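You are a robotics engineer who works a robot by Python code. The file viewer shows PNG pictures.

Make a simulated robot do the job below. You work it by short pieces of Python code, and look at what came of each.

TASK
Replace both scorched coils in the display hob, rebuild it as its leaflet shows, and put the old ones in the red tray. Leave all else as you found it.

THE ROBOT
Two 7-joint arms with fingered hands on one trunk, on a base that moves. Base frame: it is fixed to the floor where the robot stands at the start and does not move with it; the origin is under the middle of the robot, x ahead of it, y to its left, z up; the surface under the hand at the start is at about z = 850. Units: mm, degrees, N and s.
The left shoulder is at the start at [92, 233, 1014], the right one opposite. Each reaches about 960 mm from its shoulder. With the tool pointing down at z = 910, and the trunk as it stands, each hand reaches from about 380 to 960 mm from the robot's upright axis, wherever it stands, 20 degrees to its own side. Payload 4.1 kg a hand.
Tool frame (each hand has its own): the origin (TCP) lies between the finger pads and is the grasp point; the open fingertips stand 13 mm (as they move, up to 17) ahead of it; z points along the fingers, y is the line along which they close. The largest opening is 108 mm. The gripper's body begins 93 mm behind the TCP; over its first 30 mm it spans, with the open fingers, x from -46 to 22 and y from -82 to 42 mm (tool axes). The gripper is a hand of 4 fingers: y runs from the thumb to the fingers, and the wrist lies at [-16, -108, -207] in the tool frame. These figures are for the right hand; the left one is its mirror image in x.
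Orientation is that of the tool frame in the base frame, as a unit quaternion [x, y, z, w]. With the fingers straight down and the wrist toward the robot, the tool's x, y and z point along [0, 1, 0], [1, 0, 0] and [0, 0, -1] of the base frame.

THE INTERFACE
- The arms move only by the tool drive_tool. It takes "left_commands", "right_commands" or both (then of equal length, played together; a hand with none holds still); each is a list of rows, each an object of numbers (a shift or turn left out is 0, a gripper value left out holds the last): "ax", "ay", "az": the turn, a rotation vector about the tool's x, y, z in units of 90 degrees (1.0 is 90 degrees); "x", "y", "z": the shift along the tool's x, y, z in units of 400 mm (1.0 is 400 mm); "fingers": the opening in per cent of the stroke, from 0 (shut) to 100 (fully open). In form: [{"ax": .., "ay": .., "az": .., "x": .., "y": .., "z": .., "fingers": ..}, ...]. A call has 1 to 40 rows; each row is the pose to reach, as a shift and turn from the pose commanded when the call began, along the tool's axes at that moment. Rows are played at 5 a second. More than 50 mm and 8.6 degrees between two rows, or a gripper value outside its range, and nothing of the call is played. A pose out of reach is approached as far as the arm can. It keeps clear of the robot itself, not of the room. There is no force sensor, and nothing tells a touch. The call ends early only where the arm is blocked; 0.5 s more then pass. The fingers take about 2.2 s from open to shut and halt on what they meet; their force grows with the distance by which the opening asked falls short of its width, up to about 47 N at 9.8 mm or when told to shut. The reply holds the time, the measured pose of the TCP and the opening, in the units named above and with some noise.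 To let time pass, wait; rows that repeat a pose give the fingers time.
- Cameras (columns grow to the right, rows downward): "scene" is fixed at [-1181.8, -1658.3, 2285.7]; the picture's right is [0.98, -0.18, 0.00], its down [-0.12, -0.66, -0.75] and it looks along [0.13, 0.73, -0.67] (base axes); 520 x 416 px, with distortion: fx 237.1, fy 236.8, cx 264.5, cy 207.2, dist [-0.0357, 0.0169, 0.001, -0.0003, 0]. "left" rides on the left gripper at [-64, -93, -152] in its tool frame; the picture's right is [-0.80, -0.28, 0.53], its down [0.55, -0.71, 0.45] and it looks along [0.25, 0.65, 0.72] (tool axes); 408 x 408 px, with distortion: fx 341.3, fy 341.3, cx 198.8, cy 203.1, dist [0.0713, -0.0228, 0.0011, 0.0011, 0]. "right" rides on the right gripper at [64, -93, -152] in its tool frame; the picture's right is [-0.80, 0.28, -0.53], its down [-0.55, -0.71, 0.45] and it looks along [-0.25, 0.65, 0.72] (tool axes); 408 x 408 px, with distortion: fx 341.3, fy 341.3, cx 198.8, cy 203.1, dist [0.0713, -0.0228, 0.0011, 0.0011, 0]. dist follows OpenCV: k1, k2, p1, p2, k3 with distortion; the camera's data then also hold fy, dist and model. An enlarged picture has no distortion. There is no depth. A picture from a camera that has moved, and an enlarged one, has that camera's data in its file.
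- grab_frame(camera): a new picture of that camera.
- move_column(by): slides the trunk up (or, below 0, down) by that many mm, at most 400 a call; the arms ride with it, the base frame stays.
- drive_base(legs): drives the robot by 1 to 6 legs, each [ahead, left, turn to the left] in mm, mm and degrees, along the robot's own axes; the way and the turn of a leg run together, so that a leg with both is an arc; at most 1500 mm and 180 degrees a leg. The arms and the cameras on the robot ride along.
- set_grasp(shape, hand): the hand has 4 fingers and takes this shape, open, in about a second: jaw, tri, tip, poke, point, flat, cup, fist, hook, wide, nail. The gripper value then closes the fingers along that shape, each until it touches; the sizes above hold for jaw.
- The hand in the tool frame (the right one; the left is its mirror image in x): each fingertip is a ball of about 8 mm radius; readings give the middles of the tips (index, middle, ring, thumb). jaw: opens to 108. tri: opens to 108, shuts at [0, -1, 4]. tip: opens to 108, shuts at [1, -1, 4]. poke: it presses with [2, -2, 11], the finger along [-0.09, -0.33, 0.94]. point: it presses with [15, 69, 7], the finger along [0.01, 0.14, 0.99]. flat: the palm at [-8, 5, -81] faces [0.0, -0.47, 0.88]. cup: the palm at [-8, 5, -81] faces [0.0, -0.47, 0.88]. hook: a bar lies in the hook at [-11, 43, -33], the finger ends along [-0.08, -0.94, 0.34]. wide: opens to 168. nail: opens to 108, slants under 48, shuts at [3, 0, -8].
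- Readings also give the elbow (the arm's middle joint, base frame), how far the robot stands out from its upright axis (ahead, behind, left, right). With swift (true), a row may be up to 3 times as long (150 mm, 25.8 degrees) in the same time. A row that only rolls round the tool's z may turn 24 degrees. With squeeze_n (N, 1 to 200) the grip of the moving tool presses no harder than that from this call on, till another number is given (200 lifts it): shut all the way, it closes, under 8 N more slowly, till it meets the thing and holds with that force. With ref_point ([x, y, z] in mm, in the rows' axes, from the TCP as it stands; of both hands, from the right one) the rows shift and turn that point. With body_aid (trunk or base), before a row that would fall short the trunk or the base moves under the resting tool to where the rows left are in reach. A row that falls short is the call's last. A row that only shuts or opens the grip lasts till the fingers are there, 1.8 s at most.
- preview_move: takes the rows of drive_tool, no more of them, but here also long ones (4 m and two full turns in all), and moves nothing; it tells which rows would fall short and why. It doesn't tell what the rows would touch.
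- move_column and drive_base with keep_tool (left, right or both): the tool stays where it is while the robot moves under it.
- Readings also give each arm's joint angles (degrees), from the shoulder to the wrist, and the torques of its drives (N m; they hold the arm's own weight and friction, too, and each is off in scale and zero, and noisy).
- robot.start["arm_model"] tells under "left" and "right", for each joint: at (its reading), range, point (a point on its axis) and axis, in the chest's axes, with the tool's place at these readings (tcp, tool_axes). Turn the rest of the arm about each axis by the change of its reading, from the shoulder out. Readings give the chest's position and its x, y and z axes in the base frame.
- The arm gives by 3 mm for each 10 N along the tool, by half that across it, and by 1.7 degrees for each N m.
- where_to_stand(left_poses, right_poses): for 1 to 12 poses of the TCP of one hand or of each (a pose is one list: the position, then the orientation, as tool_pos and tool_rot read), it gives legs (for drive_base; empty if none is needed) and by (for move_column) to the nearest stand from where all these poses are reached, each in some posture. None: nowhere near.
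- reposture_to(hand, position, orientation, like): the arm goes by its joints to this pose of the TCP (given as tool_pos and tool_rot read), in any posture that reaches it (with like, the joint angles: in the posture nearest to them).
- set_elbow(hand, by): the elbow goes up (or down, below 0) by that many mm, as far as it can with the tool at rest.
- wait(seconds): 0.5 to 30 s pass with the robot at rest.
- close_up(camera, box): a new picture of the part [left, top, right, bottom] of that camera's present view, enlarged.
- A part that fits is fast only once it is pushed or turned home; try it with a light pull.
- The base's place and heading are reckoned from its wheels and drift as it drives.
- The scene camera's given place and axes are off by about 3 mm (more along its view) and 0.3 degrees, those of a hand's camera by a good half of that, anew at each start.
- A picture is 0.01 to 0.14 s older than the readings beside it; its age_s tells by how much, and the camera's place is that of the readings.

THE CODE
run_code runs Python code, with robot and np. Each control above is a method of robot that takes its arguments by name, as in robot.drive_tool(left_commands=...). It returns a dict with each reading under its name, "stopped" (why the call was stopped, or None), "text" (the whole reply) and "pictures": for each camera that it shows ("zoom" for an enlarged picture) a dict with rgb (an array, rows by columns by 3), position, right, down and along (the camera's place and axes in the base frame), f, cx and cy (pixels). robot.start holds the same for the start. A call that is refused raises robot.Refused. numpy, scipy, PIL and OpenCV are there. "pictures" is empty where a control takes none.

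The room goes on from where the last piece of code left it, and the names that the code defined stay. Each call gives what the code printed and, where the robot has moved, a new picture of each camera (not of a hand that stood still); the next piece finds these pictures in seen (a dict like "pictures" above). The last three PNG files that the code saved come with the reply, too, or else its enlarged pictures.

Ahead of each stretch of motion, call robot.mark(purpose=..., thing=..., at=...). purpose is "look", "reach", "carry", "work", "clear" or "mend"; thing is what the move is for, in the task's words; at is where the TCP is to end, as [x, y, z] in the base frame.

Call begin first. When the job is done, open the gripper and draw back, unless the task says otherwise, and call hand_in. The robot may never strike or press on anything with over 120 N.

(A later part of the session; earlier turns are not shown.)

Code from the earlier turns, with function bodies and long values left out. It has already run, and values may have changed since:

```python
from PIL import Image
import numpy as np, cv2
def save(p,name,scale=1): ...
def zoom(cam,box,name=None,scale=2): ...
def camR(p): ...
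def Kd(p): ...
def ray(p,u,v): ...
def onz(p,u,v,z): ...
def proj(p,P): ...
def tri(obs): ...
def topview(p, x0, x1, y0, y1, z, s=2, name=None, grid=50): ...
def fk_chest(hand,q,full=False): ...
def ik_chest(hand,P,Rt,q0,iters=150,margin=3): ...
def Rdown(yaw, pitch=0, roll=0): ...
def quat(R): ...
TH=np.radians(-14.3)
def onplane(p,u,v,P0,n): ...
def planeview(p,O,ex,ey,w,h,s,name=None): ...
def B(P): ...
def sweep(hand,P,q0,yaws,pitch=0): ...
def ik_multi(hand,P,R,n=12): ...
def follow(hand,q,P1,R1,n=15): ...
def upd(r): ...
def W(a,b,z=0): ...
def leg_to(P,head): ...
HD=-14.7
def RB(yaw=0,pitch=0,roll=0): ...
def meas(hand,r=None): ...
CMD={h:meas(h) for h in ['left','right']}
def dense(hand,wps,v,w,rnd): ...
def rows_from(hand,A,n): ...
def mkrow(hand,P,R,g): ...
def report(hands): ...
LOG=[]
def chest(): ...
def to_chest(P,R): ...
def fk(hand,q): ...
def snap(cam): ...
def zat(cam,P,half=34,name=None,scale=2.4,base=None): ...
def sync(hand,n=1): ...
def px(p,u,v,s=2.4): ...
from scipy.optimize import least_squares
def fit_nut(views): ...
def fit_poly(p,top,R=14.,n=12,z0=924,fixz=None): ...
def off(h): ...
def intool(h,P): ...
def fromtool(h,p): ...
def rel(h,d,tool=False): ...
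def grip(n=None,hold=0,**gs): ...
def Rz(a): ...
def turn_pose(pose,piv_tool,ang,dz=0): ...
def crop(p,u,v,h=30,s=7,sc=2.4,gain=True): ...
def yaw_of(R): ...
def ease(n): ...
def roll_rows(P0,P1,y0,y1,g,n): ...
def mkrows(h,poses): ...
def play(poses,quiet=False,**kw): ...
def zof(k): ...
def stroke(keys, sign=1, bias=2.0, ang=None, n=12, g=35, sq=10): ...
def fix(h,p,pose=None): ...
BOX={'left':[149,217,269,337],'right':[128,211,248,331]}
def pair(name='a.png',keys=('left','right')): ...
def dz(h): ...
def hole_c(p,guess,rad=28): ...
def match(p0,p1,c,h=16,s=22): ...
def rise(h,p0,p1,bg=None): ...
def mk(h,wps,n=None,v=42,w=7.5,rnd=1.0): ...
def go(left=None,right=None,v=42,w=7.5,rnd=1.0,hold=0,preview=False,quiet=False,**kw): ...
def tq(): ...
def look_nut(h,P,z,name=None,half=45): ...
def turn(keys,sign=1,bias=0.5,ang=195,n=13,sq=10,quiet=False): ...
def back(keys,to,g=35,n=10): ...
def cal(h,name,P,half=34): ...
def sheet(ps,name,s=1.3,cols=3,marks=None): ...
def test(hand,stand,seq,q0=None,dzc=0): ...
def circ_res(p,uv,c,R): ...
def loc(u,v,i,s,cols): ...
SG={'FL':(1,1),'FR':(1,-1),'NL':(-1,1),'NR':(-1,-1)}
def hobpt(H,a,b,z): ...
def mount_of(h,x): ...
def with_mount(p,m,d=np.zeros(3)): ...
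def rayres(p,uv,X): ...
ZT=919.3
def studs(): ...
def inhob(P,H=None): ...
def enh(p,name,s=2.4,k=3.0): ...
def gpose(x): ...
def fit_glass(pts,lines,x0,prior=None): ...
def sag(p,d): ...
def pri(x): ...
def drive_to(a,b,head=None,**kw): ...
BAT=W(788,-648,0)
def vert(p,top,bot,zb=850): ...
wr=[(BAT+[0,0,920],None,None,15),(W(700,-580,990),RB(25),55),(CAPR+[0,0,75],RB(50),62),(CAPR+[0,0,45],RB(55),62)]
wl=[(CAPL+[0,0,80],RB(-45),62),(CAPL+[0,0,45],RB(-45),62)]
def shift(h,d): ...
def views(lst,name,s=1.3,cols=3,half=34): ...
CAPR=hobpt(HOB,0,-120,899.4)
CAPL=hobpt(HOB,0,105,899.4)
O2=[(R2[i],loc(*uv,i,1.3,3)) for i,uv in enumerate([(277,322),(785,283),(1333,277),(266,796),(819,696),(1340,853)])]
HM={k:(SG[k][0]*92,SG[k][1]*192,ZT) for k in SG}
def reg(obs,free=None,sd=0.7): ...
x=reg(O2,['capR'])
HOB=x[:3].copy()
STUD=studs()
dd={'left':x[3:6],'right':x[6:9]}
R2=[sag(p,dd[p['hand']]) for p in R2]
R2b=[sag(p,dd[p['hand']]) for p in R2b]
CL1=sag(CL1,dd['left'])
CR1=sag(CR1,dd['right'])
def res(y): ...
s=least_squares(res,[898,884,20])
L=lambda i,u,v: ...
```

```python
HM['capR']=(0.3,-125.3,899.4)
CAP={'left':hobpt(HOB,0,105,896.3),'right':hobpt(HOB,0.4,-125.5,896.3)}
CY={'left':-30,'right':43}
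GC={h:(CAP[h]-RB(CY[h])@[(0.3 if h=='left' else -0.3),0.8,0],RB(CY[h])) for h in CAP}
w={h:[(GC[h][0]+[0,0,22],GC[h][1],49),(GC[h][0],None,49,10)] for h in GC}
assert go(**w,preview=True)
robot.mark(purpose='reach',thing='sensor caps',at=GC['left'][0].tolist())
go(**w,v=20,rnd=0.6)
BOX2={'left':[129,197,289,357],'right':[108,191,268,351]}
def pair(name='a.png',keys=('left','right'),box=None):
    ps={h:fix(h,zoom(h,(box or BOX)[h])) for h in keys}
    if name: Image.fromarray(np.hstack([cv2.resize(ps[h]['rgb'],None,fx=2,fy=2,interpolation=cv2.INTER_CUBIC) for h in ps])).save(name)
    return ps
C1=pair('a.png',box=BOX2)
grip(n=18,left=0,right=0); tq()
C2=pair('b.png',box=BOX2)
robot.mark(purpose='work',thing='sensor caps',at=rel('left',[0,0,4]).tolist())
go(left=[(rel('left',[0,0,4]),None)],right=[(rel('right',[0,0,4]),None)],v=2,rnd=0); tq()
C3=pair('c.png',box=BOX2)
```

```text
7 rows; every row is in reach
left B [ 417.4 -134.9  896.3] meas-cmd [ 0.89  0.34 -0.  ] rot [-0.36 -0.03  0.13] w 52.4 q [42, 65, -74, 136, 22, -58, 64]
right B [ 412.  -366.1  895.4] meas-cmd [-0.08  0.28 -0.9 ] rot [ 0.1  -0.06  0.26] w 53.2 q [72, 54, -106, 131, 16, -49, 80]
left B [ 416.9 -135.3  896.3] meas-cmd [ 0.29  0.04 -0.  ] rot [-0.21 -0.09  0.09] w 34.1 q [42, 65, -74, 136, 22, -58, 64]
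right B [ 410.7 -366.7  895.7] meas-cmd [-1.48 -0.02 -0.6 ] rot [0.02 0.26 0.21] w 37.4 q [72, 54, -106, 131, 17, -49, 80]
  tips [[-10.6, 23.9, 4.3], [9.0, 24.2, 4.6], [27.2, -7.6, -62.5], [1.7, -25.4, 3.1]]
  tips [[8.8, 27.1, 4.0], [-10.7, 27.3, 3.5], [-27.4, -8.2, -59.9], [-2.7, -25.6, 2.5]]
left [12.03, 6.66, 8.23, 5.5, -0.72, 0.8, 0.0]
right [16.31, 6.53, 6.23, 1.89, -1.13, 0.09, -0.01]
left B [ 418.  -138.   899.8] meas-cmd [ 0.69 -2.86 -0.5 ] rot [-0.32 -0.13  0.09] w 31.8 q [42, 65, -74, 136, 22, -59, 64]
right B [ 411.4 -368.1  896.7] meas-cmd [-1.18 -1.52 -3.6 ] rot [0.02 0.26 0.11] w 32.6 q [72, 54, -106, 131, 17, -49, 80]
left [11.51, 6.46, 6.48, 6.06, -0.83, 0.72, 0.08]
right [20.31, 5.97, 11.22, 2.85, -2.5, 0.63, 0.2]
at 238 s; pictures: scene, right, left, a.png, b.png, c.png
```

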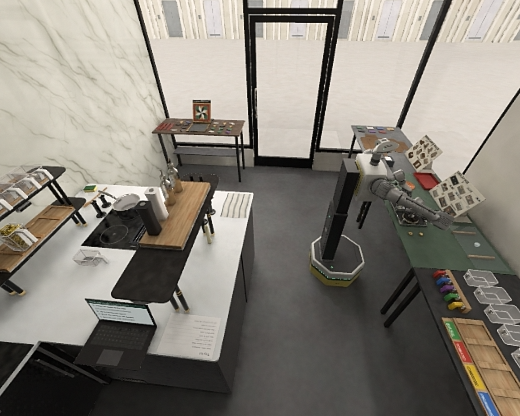

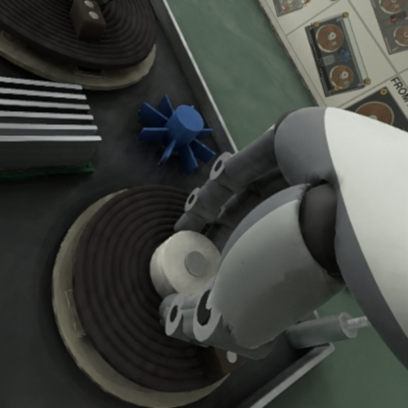

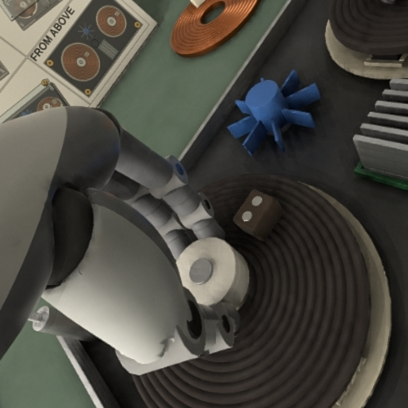

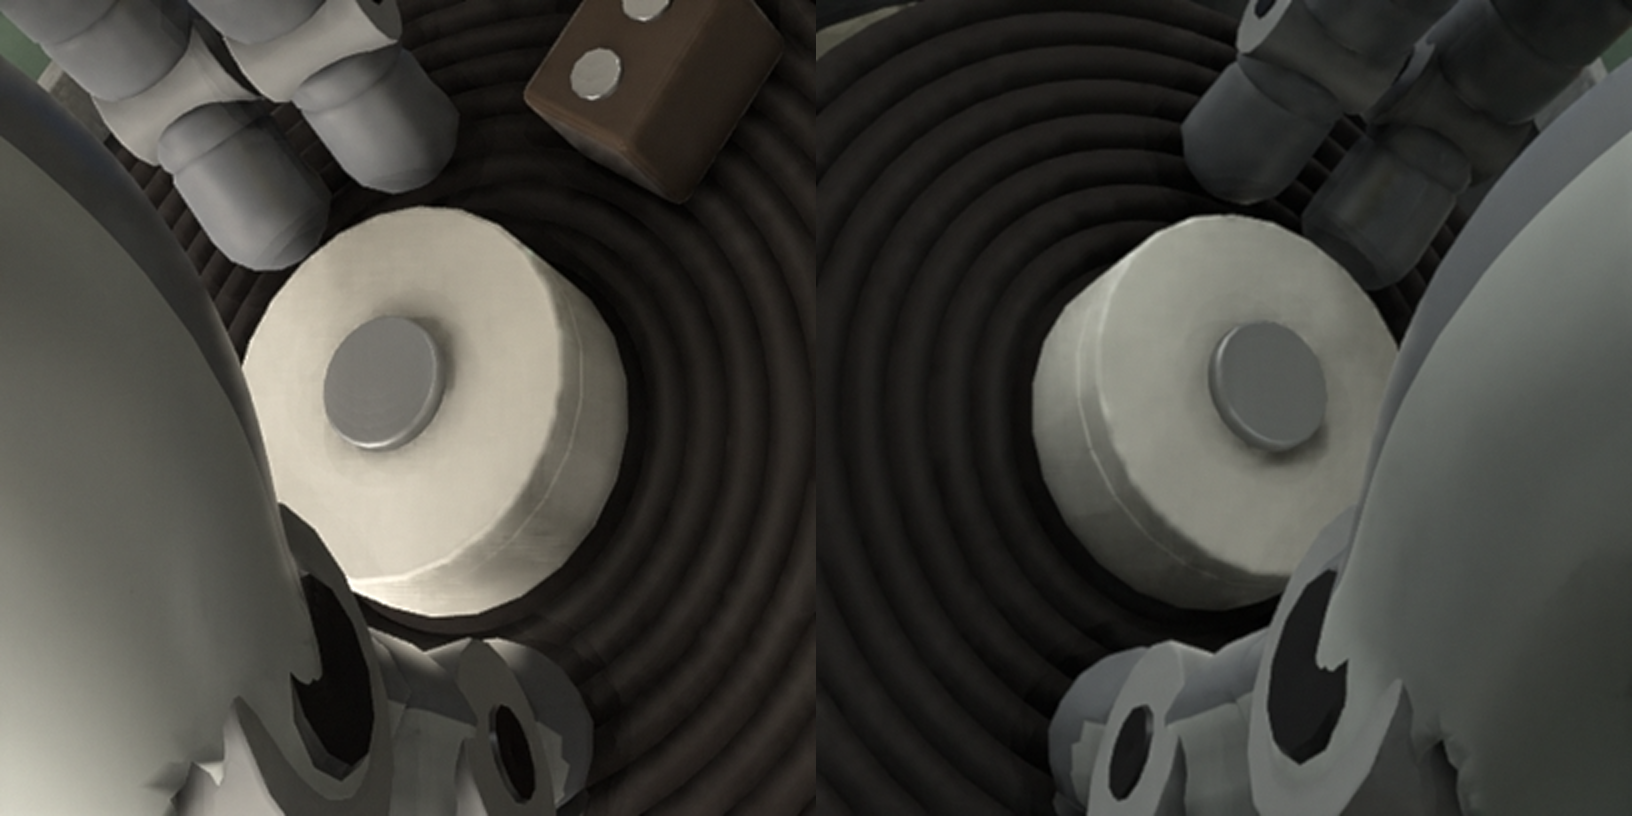

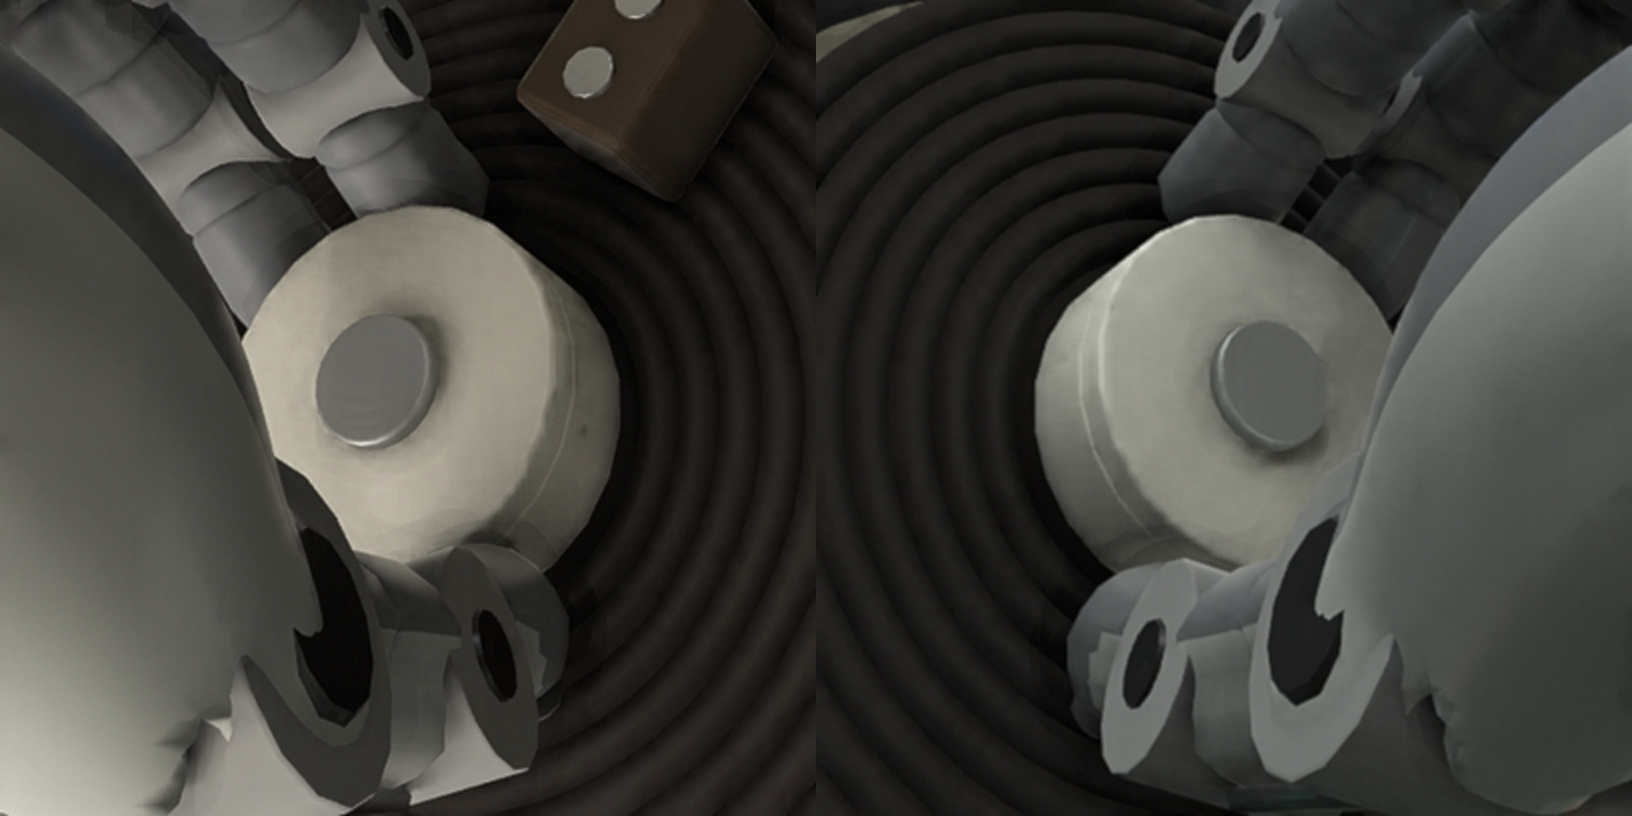

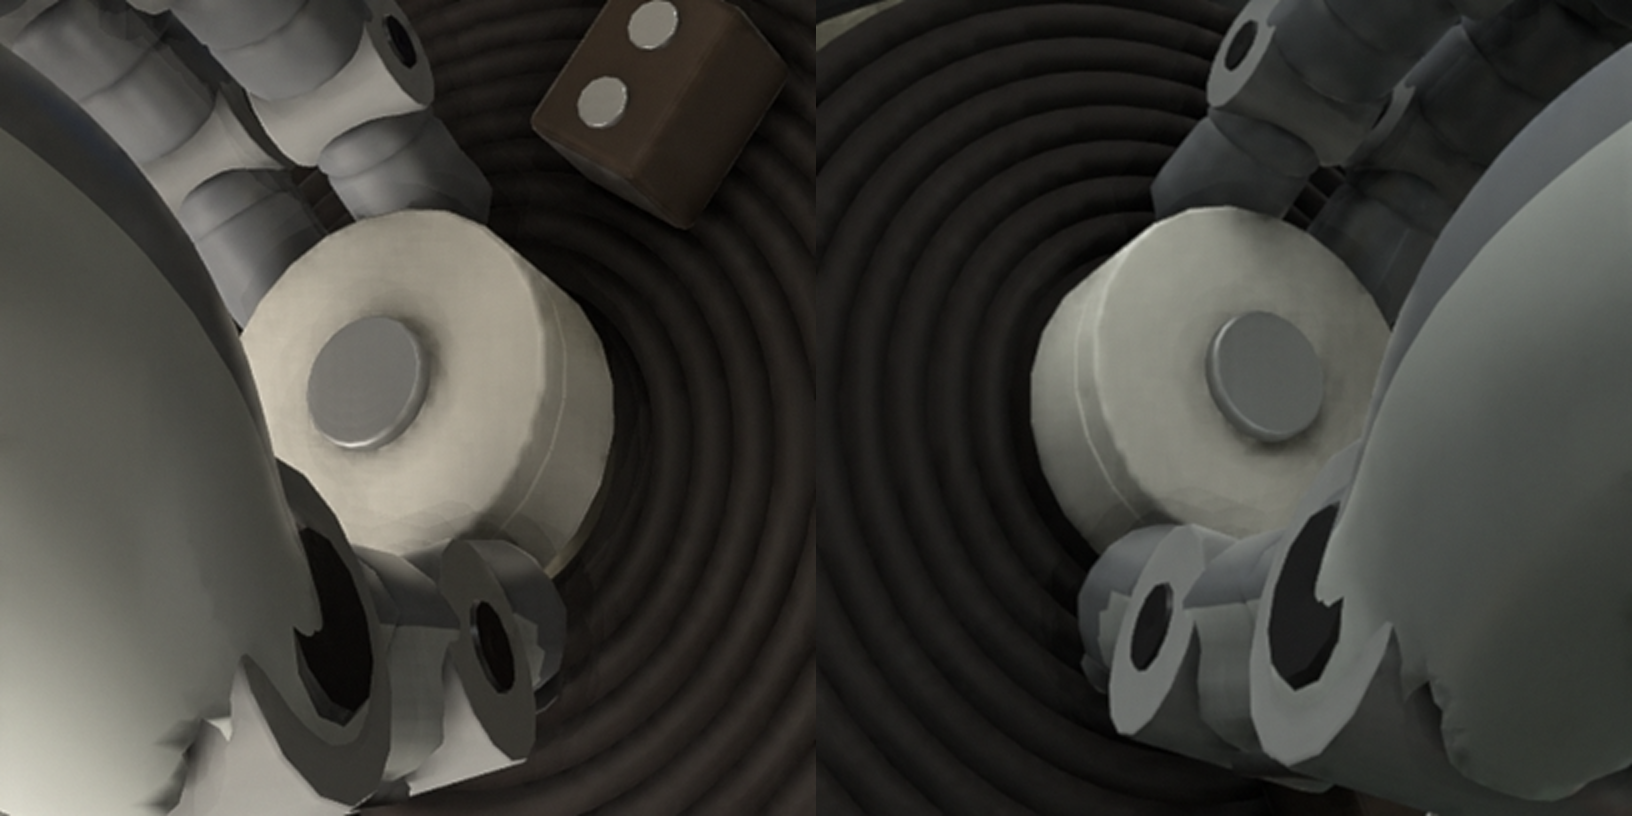

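```python
go(left=[(rel('left',[0,0,4]),None)],right=[(rel('right',[0,0,3]),None)],v=1.5,rnd=0); tq()
print('right dz',dz('right'))
if dz('right')>-2:
    go(left=[(rel('left',[0,0,8]),None,None,4),(rel('left',[0,0,32]),None,None,10)],right=[(rel('right',[0,0,8]),None,None,4),(rel('right',[0,0,33]),None,None,10)],rnd=0.5)
C4=pair('a.png',box={'left':[149,207,319,377],'right':[78,201,248,371]})
```

```text
left B [ 418.  -136.3  904.5] meas-cmd [ 1.09 -1.16  0.2 ] rot [-0.21 -0.09  0.24] w 31.2 q [42, 66, -74, 136, 23, -59, 64]
right B [ 411.  -366.4  901.4] meas-cmd [-1.08  0.18 -1.9 ] rot [0.06 0.1  0.36] w 32.3 q [72, 54, -106, 131, 18, -49, 80]
left [11.33, 7.57, 7.32, 5.37, -1.05, 0.71, 0.09]
right [19.6, 6.93, 9.46, 1.36, -2.17, 0.12, 0.06]
right dz -1.900000000000091
left B [ 418.5 -135.6  935.8] meas-cmd [ 1.69 -0.66 -0.5 ] rot [-0.32 -0.13 -0.02] w 31.4 q [46, 68, -74, 140, 27, -61, 64]
right B [ 414.  -367.   936.5] meas-cmd [ 1.62 -1.12  0.2 ] rot [0.16 0.04 0.36] w 32.6 q [76, 56, -104, 135, 22, -50, 80]
at 241 s; pictures: scene, right, left, a.png
```

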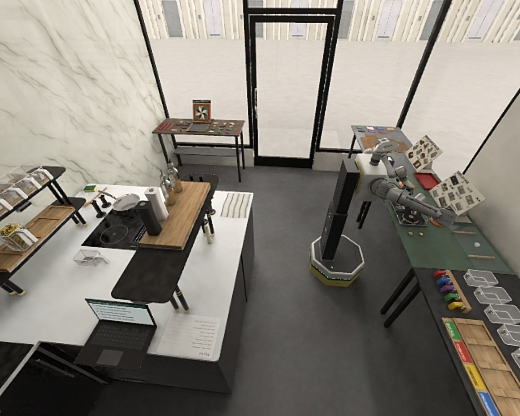

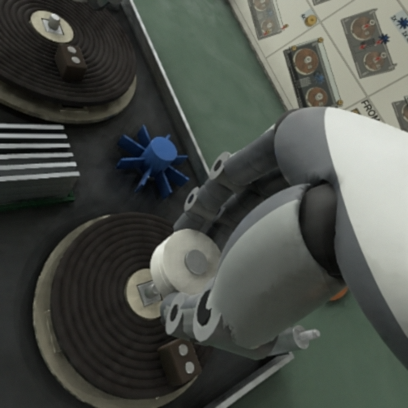

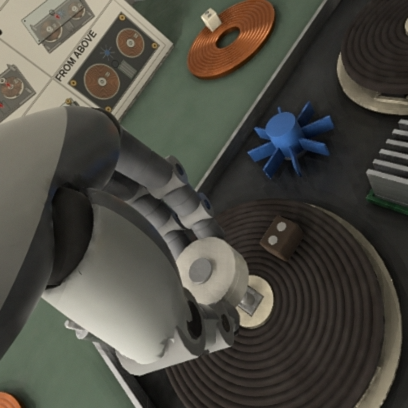

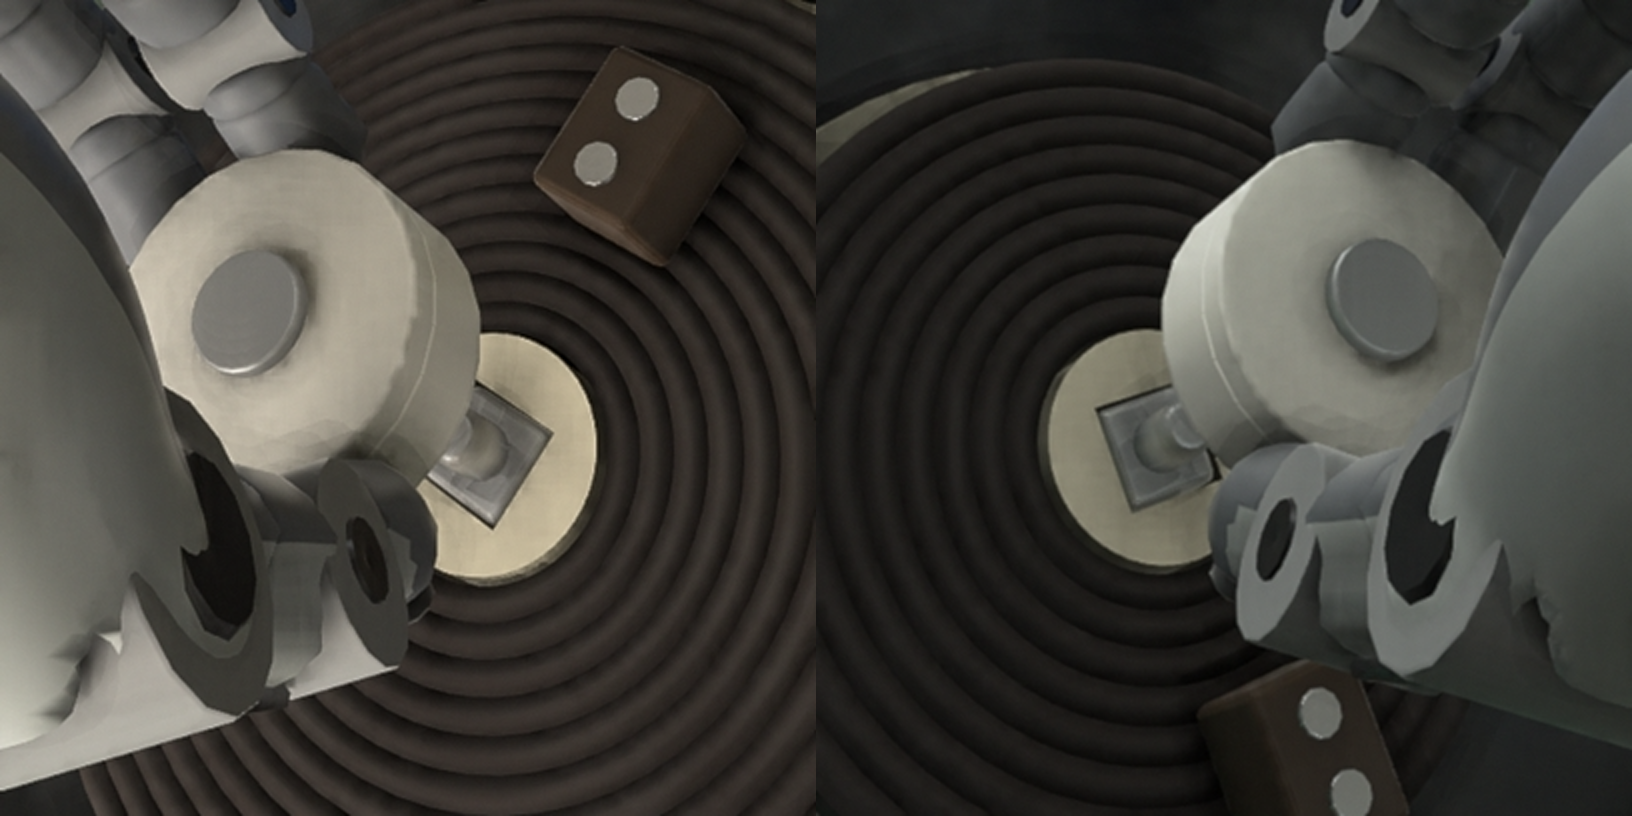

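```python
HUBL=hobpt(HOB,0,105,885); HUBR=hobpt(HOB,0.3,-125.3,885)
H1=views([('right','hubL',HUBL),('left','hubL',HUBL),('right','hubR',HUBR)],'a.png',half=28)
CPK={'left':W(600,-125,862.8),'right':W(598,-255,862.8)}
w={h:[(np.r_[CPK[h][:2],940],RB(CY[h])),(CPK[h]+[0,0,18],None),(CPK[h]+[0,0,3],None,None,10),(CPK[h],None,None,3)] for h in CPK}
for h in w:
    P,R=CPK[h],RB(CY[h]); print(h,[B(P+R@np.array(c))[:2].tolist() for c in ([(-25,78,0),(51,78,0),(-64,-93,0)] if h=='left' else [(25,78,0),(-51,78,0),(64,-93,0)])])
```

```text
left [[654.6, -186.0], [693.1, -120.5], [487.4, -133.1]]
right [[638.5, -183.8], [689.9, -239.7], [486.2, -270.8]]
at 241 s; pictures: a.png
```

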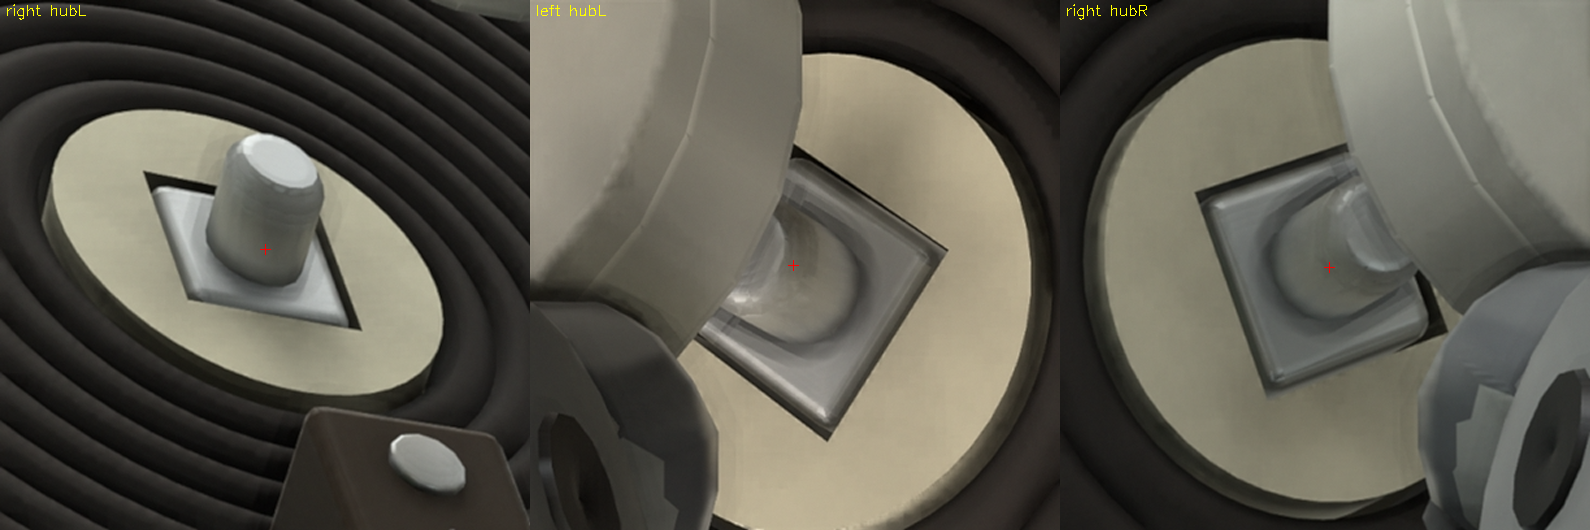

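```python
CPK={'left':W(625,-88,863.0),'right':W(608,-262,863.0)}
w={h:[(np.r_[CPK[h][:2],940],RB(CY[h])),(CPK[h]+[0,0,18],None),(CPK[h]+[0,0,3],None,None,10),(CPK[h],None,None,3)] for h in CPK}
assert go(**w,preview=True)
robot.mark(purpose='carry',thing='sensor caps',at=CPK['left'].tolist())
go(**w); tq()
C5=pair('a.png',box=BOX2)
```

```text
12 rows; every row is in reach
left B [625.3 -86.8 863.3] meas-cmd [0.6  1.05 0.3 ] rot [-0.21 -0.09 -0.02] w 31.2 q [55, 55, -76, 97, 49, -39, 38]
right B [ 608.4 -260.9  863.5] meas-cmd [0.65 0.96 0.5 ] rot [-0.1   0.06  0.36] w 33.5 q [81, 30, -106, 88, 44, -29, 65]
left [16.6, 6.3, 8.84, 2.18, -0.65, 0.96, -0.02]
right [22.39, 4.94, 7.42, -1.73, -0.88, 0.41, 0.08]
at 244 s; pictures: scene, right, left, a.png
```

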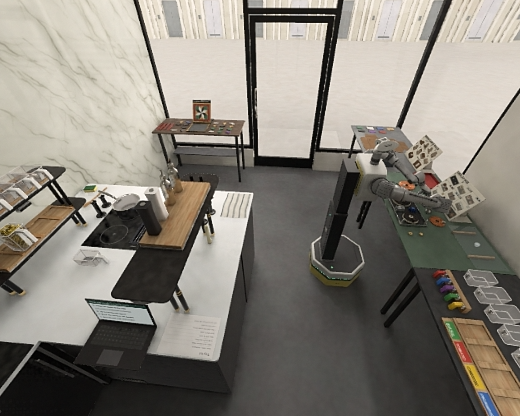

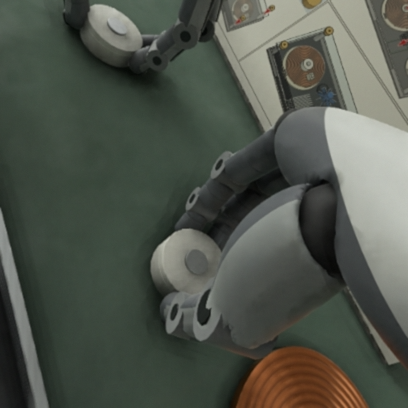

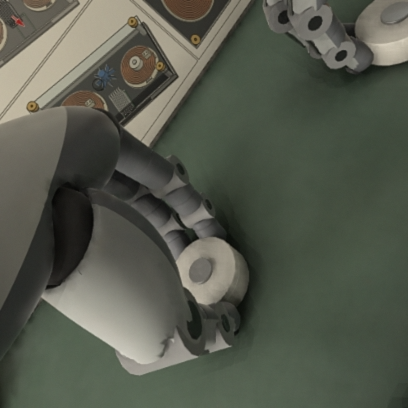

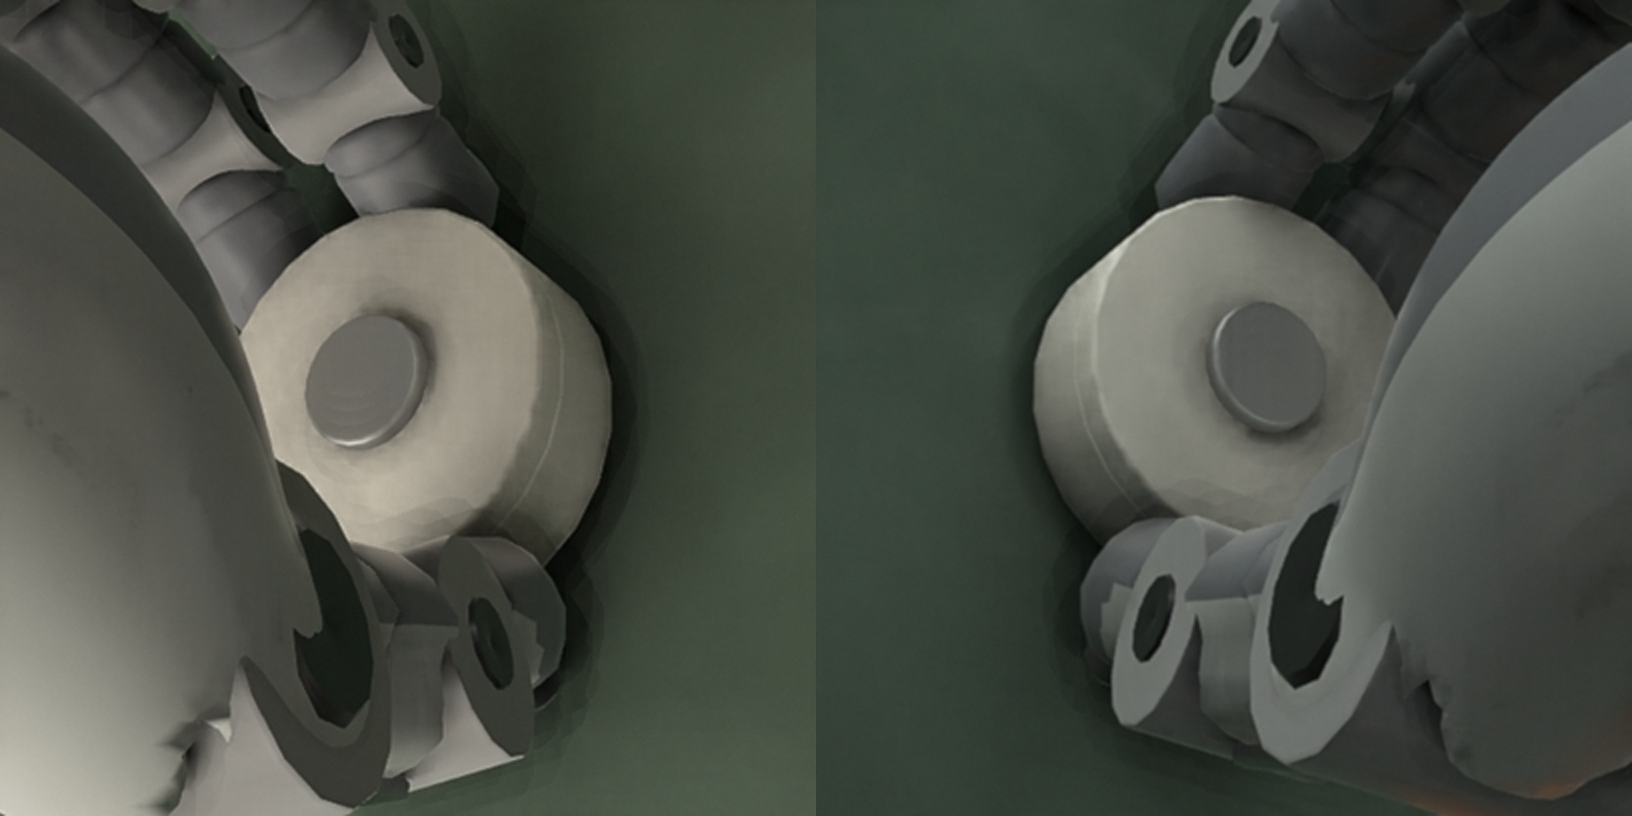

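```python
sv=views([('right','capL',CPK['left']-[0,0,6]),('left','capR',CPK['right']-[0,0,6])],'a.png',s=2,cols=2,half=52)
go(left=[(rel('left',[0,0,-1]),None)],right=[(rel('right',[0,0,-1]),None)],v=2,rnd=0); tq()
robot.mark(purpose='clear',thing='sensor caps',at=rel('left',[0,0,0.5]).tolist())
play({h:[(rel(h,[0,0,0.5]),CMD[h][1],48)]*3 for h in ('left','right')})
C6=pair('b.png',box=BOX2)
```

```text
left B [625.4 -86.9 863.2] meas-cmd [0.7  0.95 1.2 ] rot [-0.15  0.06  0.13] w 31.2 q [55, 55, -76, 97, 49, -39, 38]
right B [ 608.4 -260.9  863.4] meas-cmd [0.65 0.96 1.4 ] rot [-0.1   0.06  0.36] w 33.6 q [81, 30, -106, 88, 44, -29, 65]
left [16.26, 6.83, 7.93, 2.51, -0.42, 0.76, -0.05]
right [22.02, 5.53, 6.97, -1.6, -0.74, 0.43, -0.02]
left B [626.2 -87.2 862.6] meas-cmd [1.4  0.45 0.1 ] rot [-0.26  0.02  0.13] w 44.1 q [55, 55, -76, 97, 49, -38, 38]
right B [ 607.9 -259.4  862.5] meas-cmd [0.55 2.56 0.  ] rot [ 0.24 -0.27  0.36] w 46.9 q [80, 30, -106, 88, 43, -29, 65]
at 246 s; pictures: scene, right, left, a.png, b.png
```

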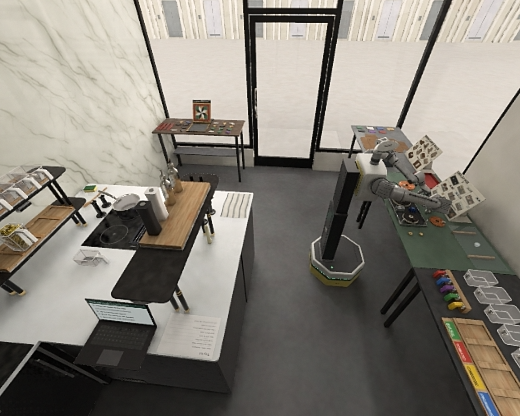

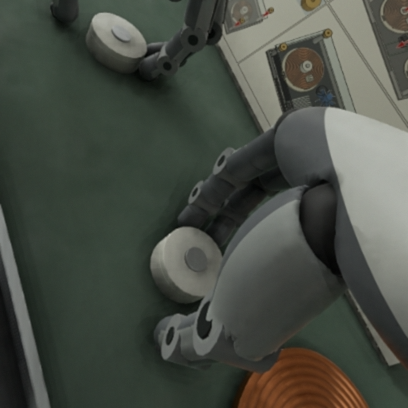

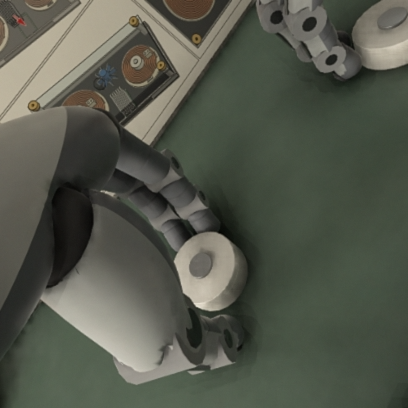

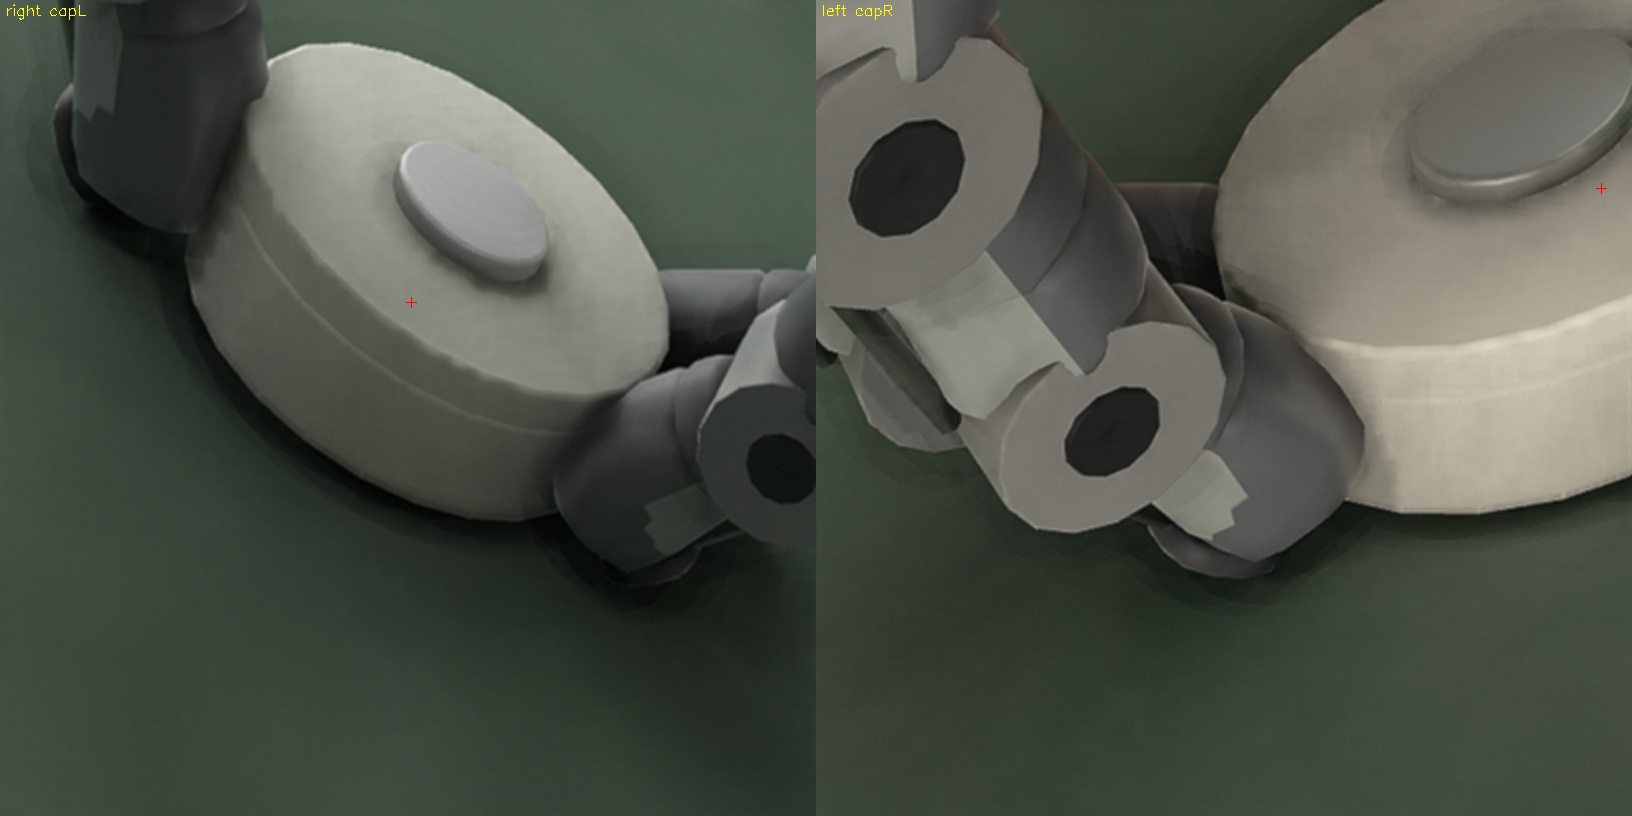

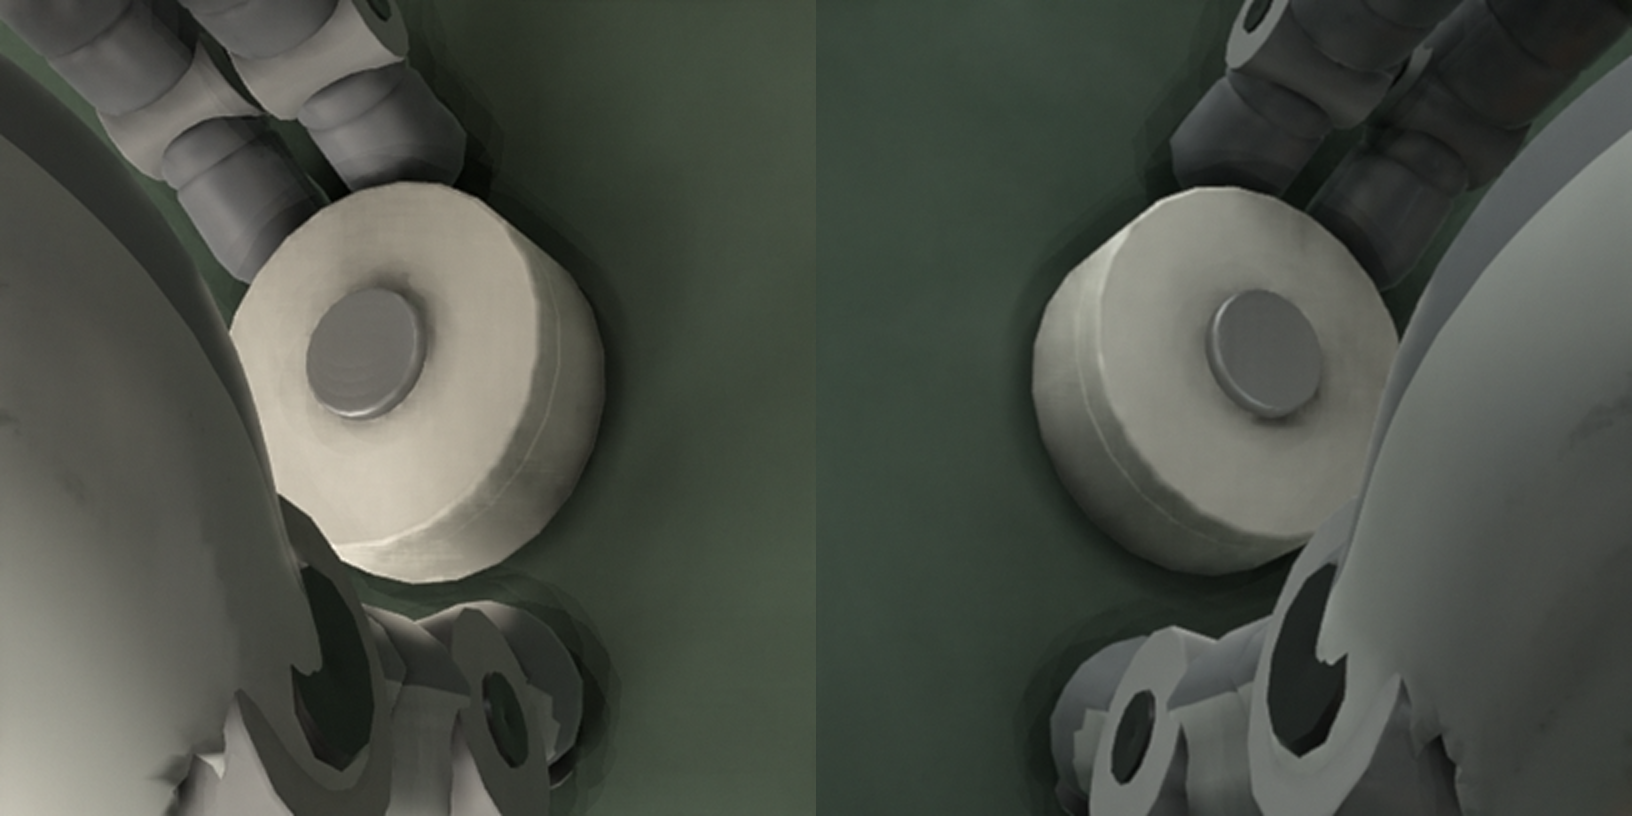

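```python
def hob_yaw(): return np.degrees(TH)+HOB[2]-HD
BL={'left':hobpt(HOB,0,61,894.8),'right':hobpt(HOB,0.3,-169.3,894.8)}
BY={'left':hob_yaw()-90,'right':hob_yaw()+90}
w={h:[(rel(h,[0,0,8]),None,52,6),(rel(h,[0,0,70]),RB(CY[h]*1.2),48),(BL[h]+[0,0,55],RB(BY[h]),34),(BL[h]+[0,0,32],None,34)] for h in BL}
assert go(**w,preview=True)
robot.mark(purpose='reach',thing='scorched coils',at=BL['left'].tolist())
go(**w)
O1=views([('left','blkL',BL['left']),('right','blkR',BL['right']),('left','hubR',hobpt(HOB,0.3,-125.3,893)),('right','hubL',hobpt(HOB,0,105,893)),('right','hubR',hobpt(HOB,0.3,-125.3,893)),('left','blkR',BL['right'])],'a.png')
```

```text
13 rows; every row is in reach
left B [ 418.2 -181.2  926.7] meas-cmd [ 1.19 -2.02 -0.1 ] rot [-0.11  0.02  0.25] w 37.4 q [66, 65, -82, 127, 88, -39, -21]
right B [ 413.2 -410.5  925.1] meas-cmd [ 1.11 -0.96 -1.7 ] rot [ 0.23 -0.03  0.14] w 38.3 q [102, 54, -136, 125, 51, 1, 24]
at 250 s; pictures: scene, right, left, a.png
```

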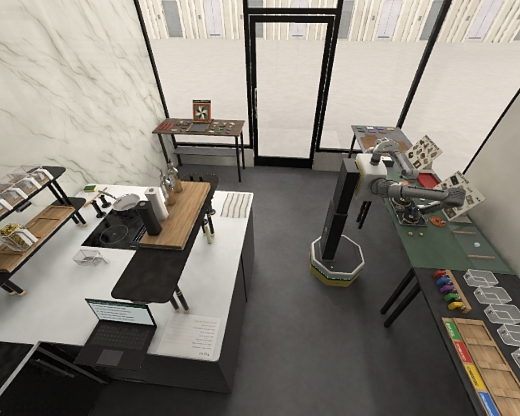

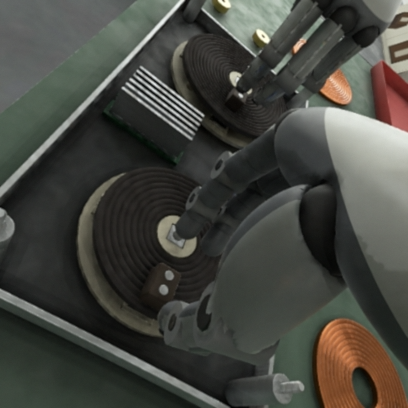

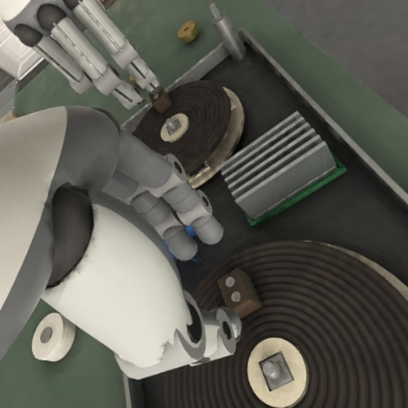

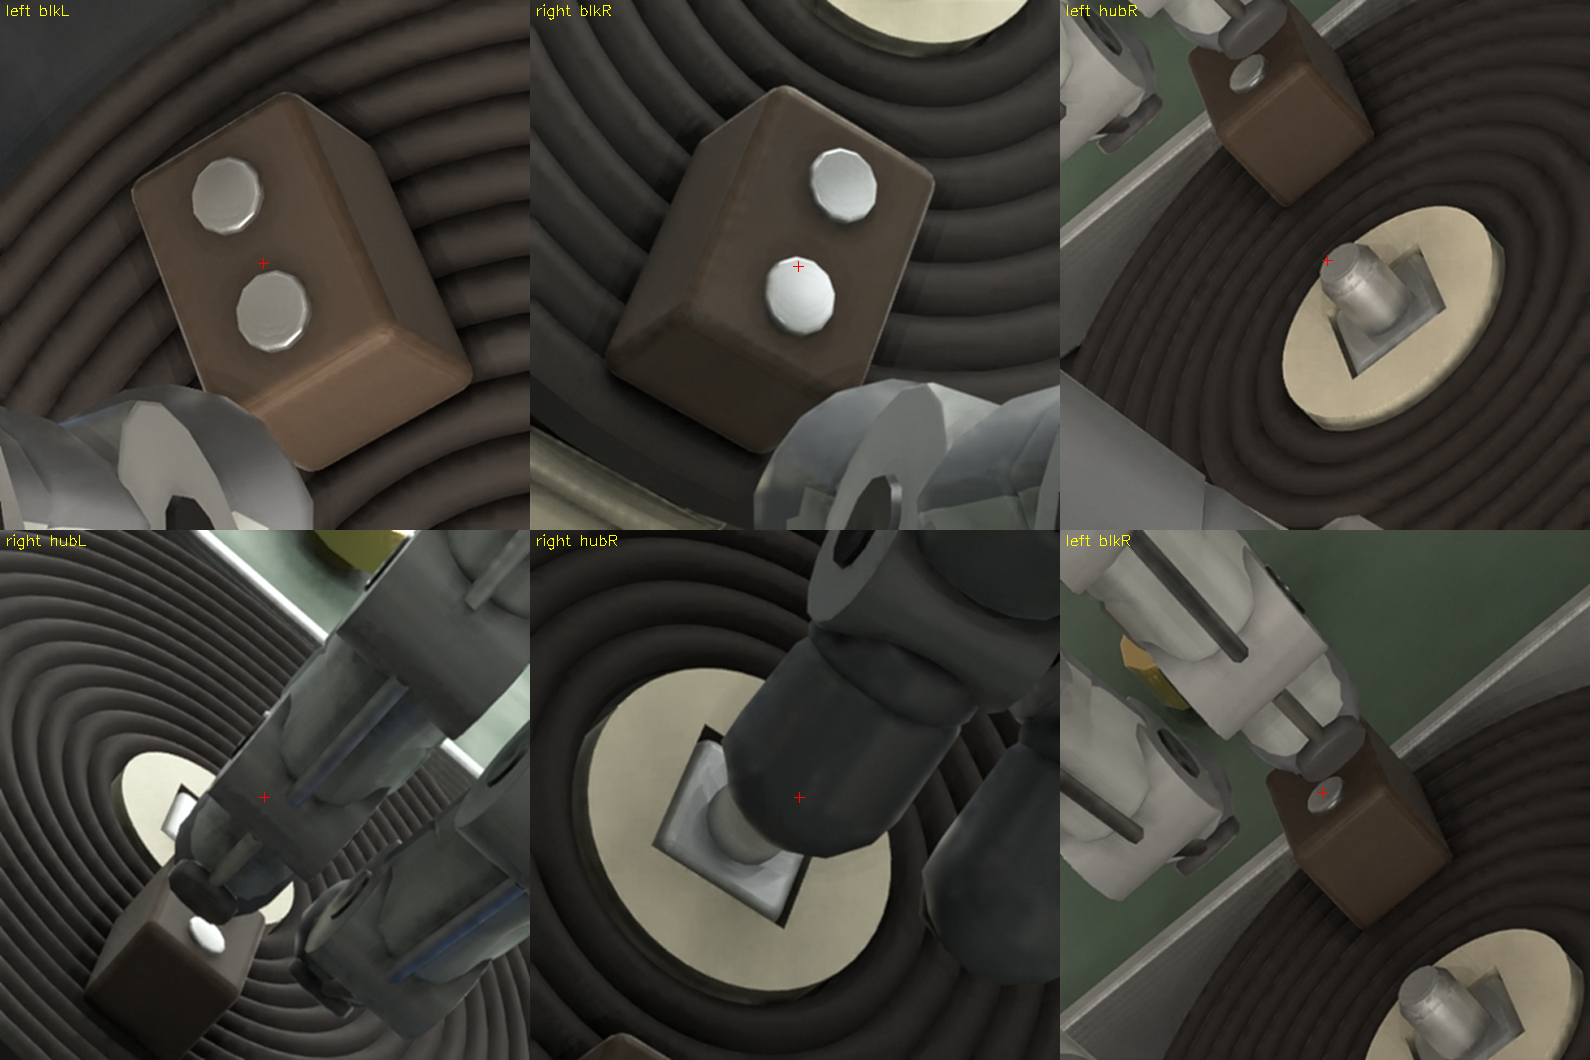

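```python
def block(p,uo,ui,z):
    o=onz(p,*uo,z); i=onz(p,*ui,z); d=o-i
    return (o+i)/2,np.degrees(np.arctan2(d[1],d[0]))-HD,np.linalg.norm(d)
bl=block(O1[0],loc(226,195,0,1.3,3),loc(272,311,0,1.3,3),897.5); br=block(O1[1],loc(800,296,1,1.3,3),loc(843,185,1,1.3,3),897.5)
print(inhob(bl[0]),bl[1:],inhob(br[0]),br[1:],BY)
GB={'left':(np.r_[bl[0][:2],895.0]-RB(BY['left'])@[0.2,-0.3,0],RB(BY['left'])),'right':(np.r_[br[0][:2],895.5]-RB(BY['right'])@[-0.2,-0.3,0],RB(BY['right']))}
go(**{h:[(GB[h][0]+[0,0,20],None,33),(GB[h][0],None,33,10)] for h in GB},v=12,rnd=0.6); tq()
pair('a.png')
grip(n=40,left=0,right=0,hold=2); tq()
O2=pair('b.png')
```

```text
[ -0.22  61.02 897.5 ] (np.float64(-91.11262015711418), np.float64(10.04421254583062)) [   0.36 -167.75  897.5 ] (np.float64(-89.96262985116158), np.float64(10.05724836815912)) {'left': np.float64(-90.84094879599729), 'right': np.float64(89.15905120400271)}
left B [ 417.8 -179.2  895.5] meas-cmd [1.77 0.24 0.5 ] rot [0.   0.   0.25] w 34.1 q [64, 63, -84, 124, 84, -38, -21]
right B [ 412.8 -407.3  894.6] meas-cmd [ 1.14  0.42 -0.9 ] rot [ 0.34 -0.05  0.14] w 36.5 q [95, 54, -131, 122, 49, -2, 23]
left [13.15, 4.5, 7.03, 1.91, -0.18, 0.8, 0.07]
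right [17.72, 4.82, 5.27, -0.61, -0.68, 0.59, 0.02]
left B [ 418.5 -179.3  895.5] meas-cmd [ 2.47 -0.06  0.5 ] rot [-0.31  0.27  0.48] w 16.0 q [63, 63, -84, 124, 85, -37, -22]
right B [ 412.7 -406.   895.3] meas-cmd [ 1.34  1.62 -0.2 ] rot [0.36 0.07 0.14] w 19.4 q [95, 54, -131, 122, 49, -1, 23]
  tips [[-7.5, 14.4, 3.8], [10.7, 13.6, 2.9], [26.6, -7.1, -64.3], [0.0, -16.8, 2.9]]
  tips [[10.2, 12.2, 5.0], [-10.1, 15.9, 3.5], [-26.9, -8.4, -60.4], [-1.3, -23.2, 3.2]]
left [13.52, 5.81, 8.64, 3.18, -0.17, 0.79, 0.03]
right [15.55, 5.99, 2.68, -1.22, -0.57, -0.56, -0.03]
at 253 s; pictures: scene, right, left, a.png, b.png
```

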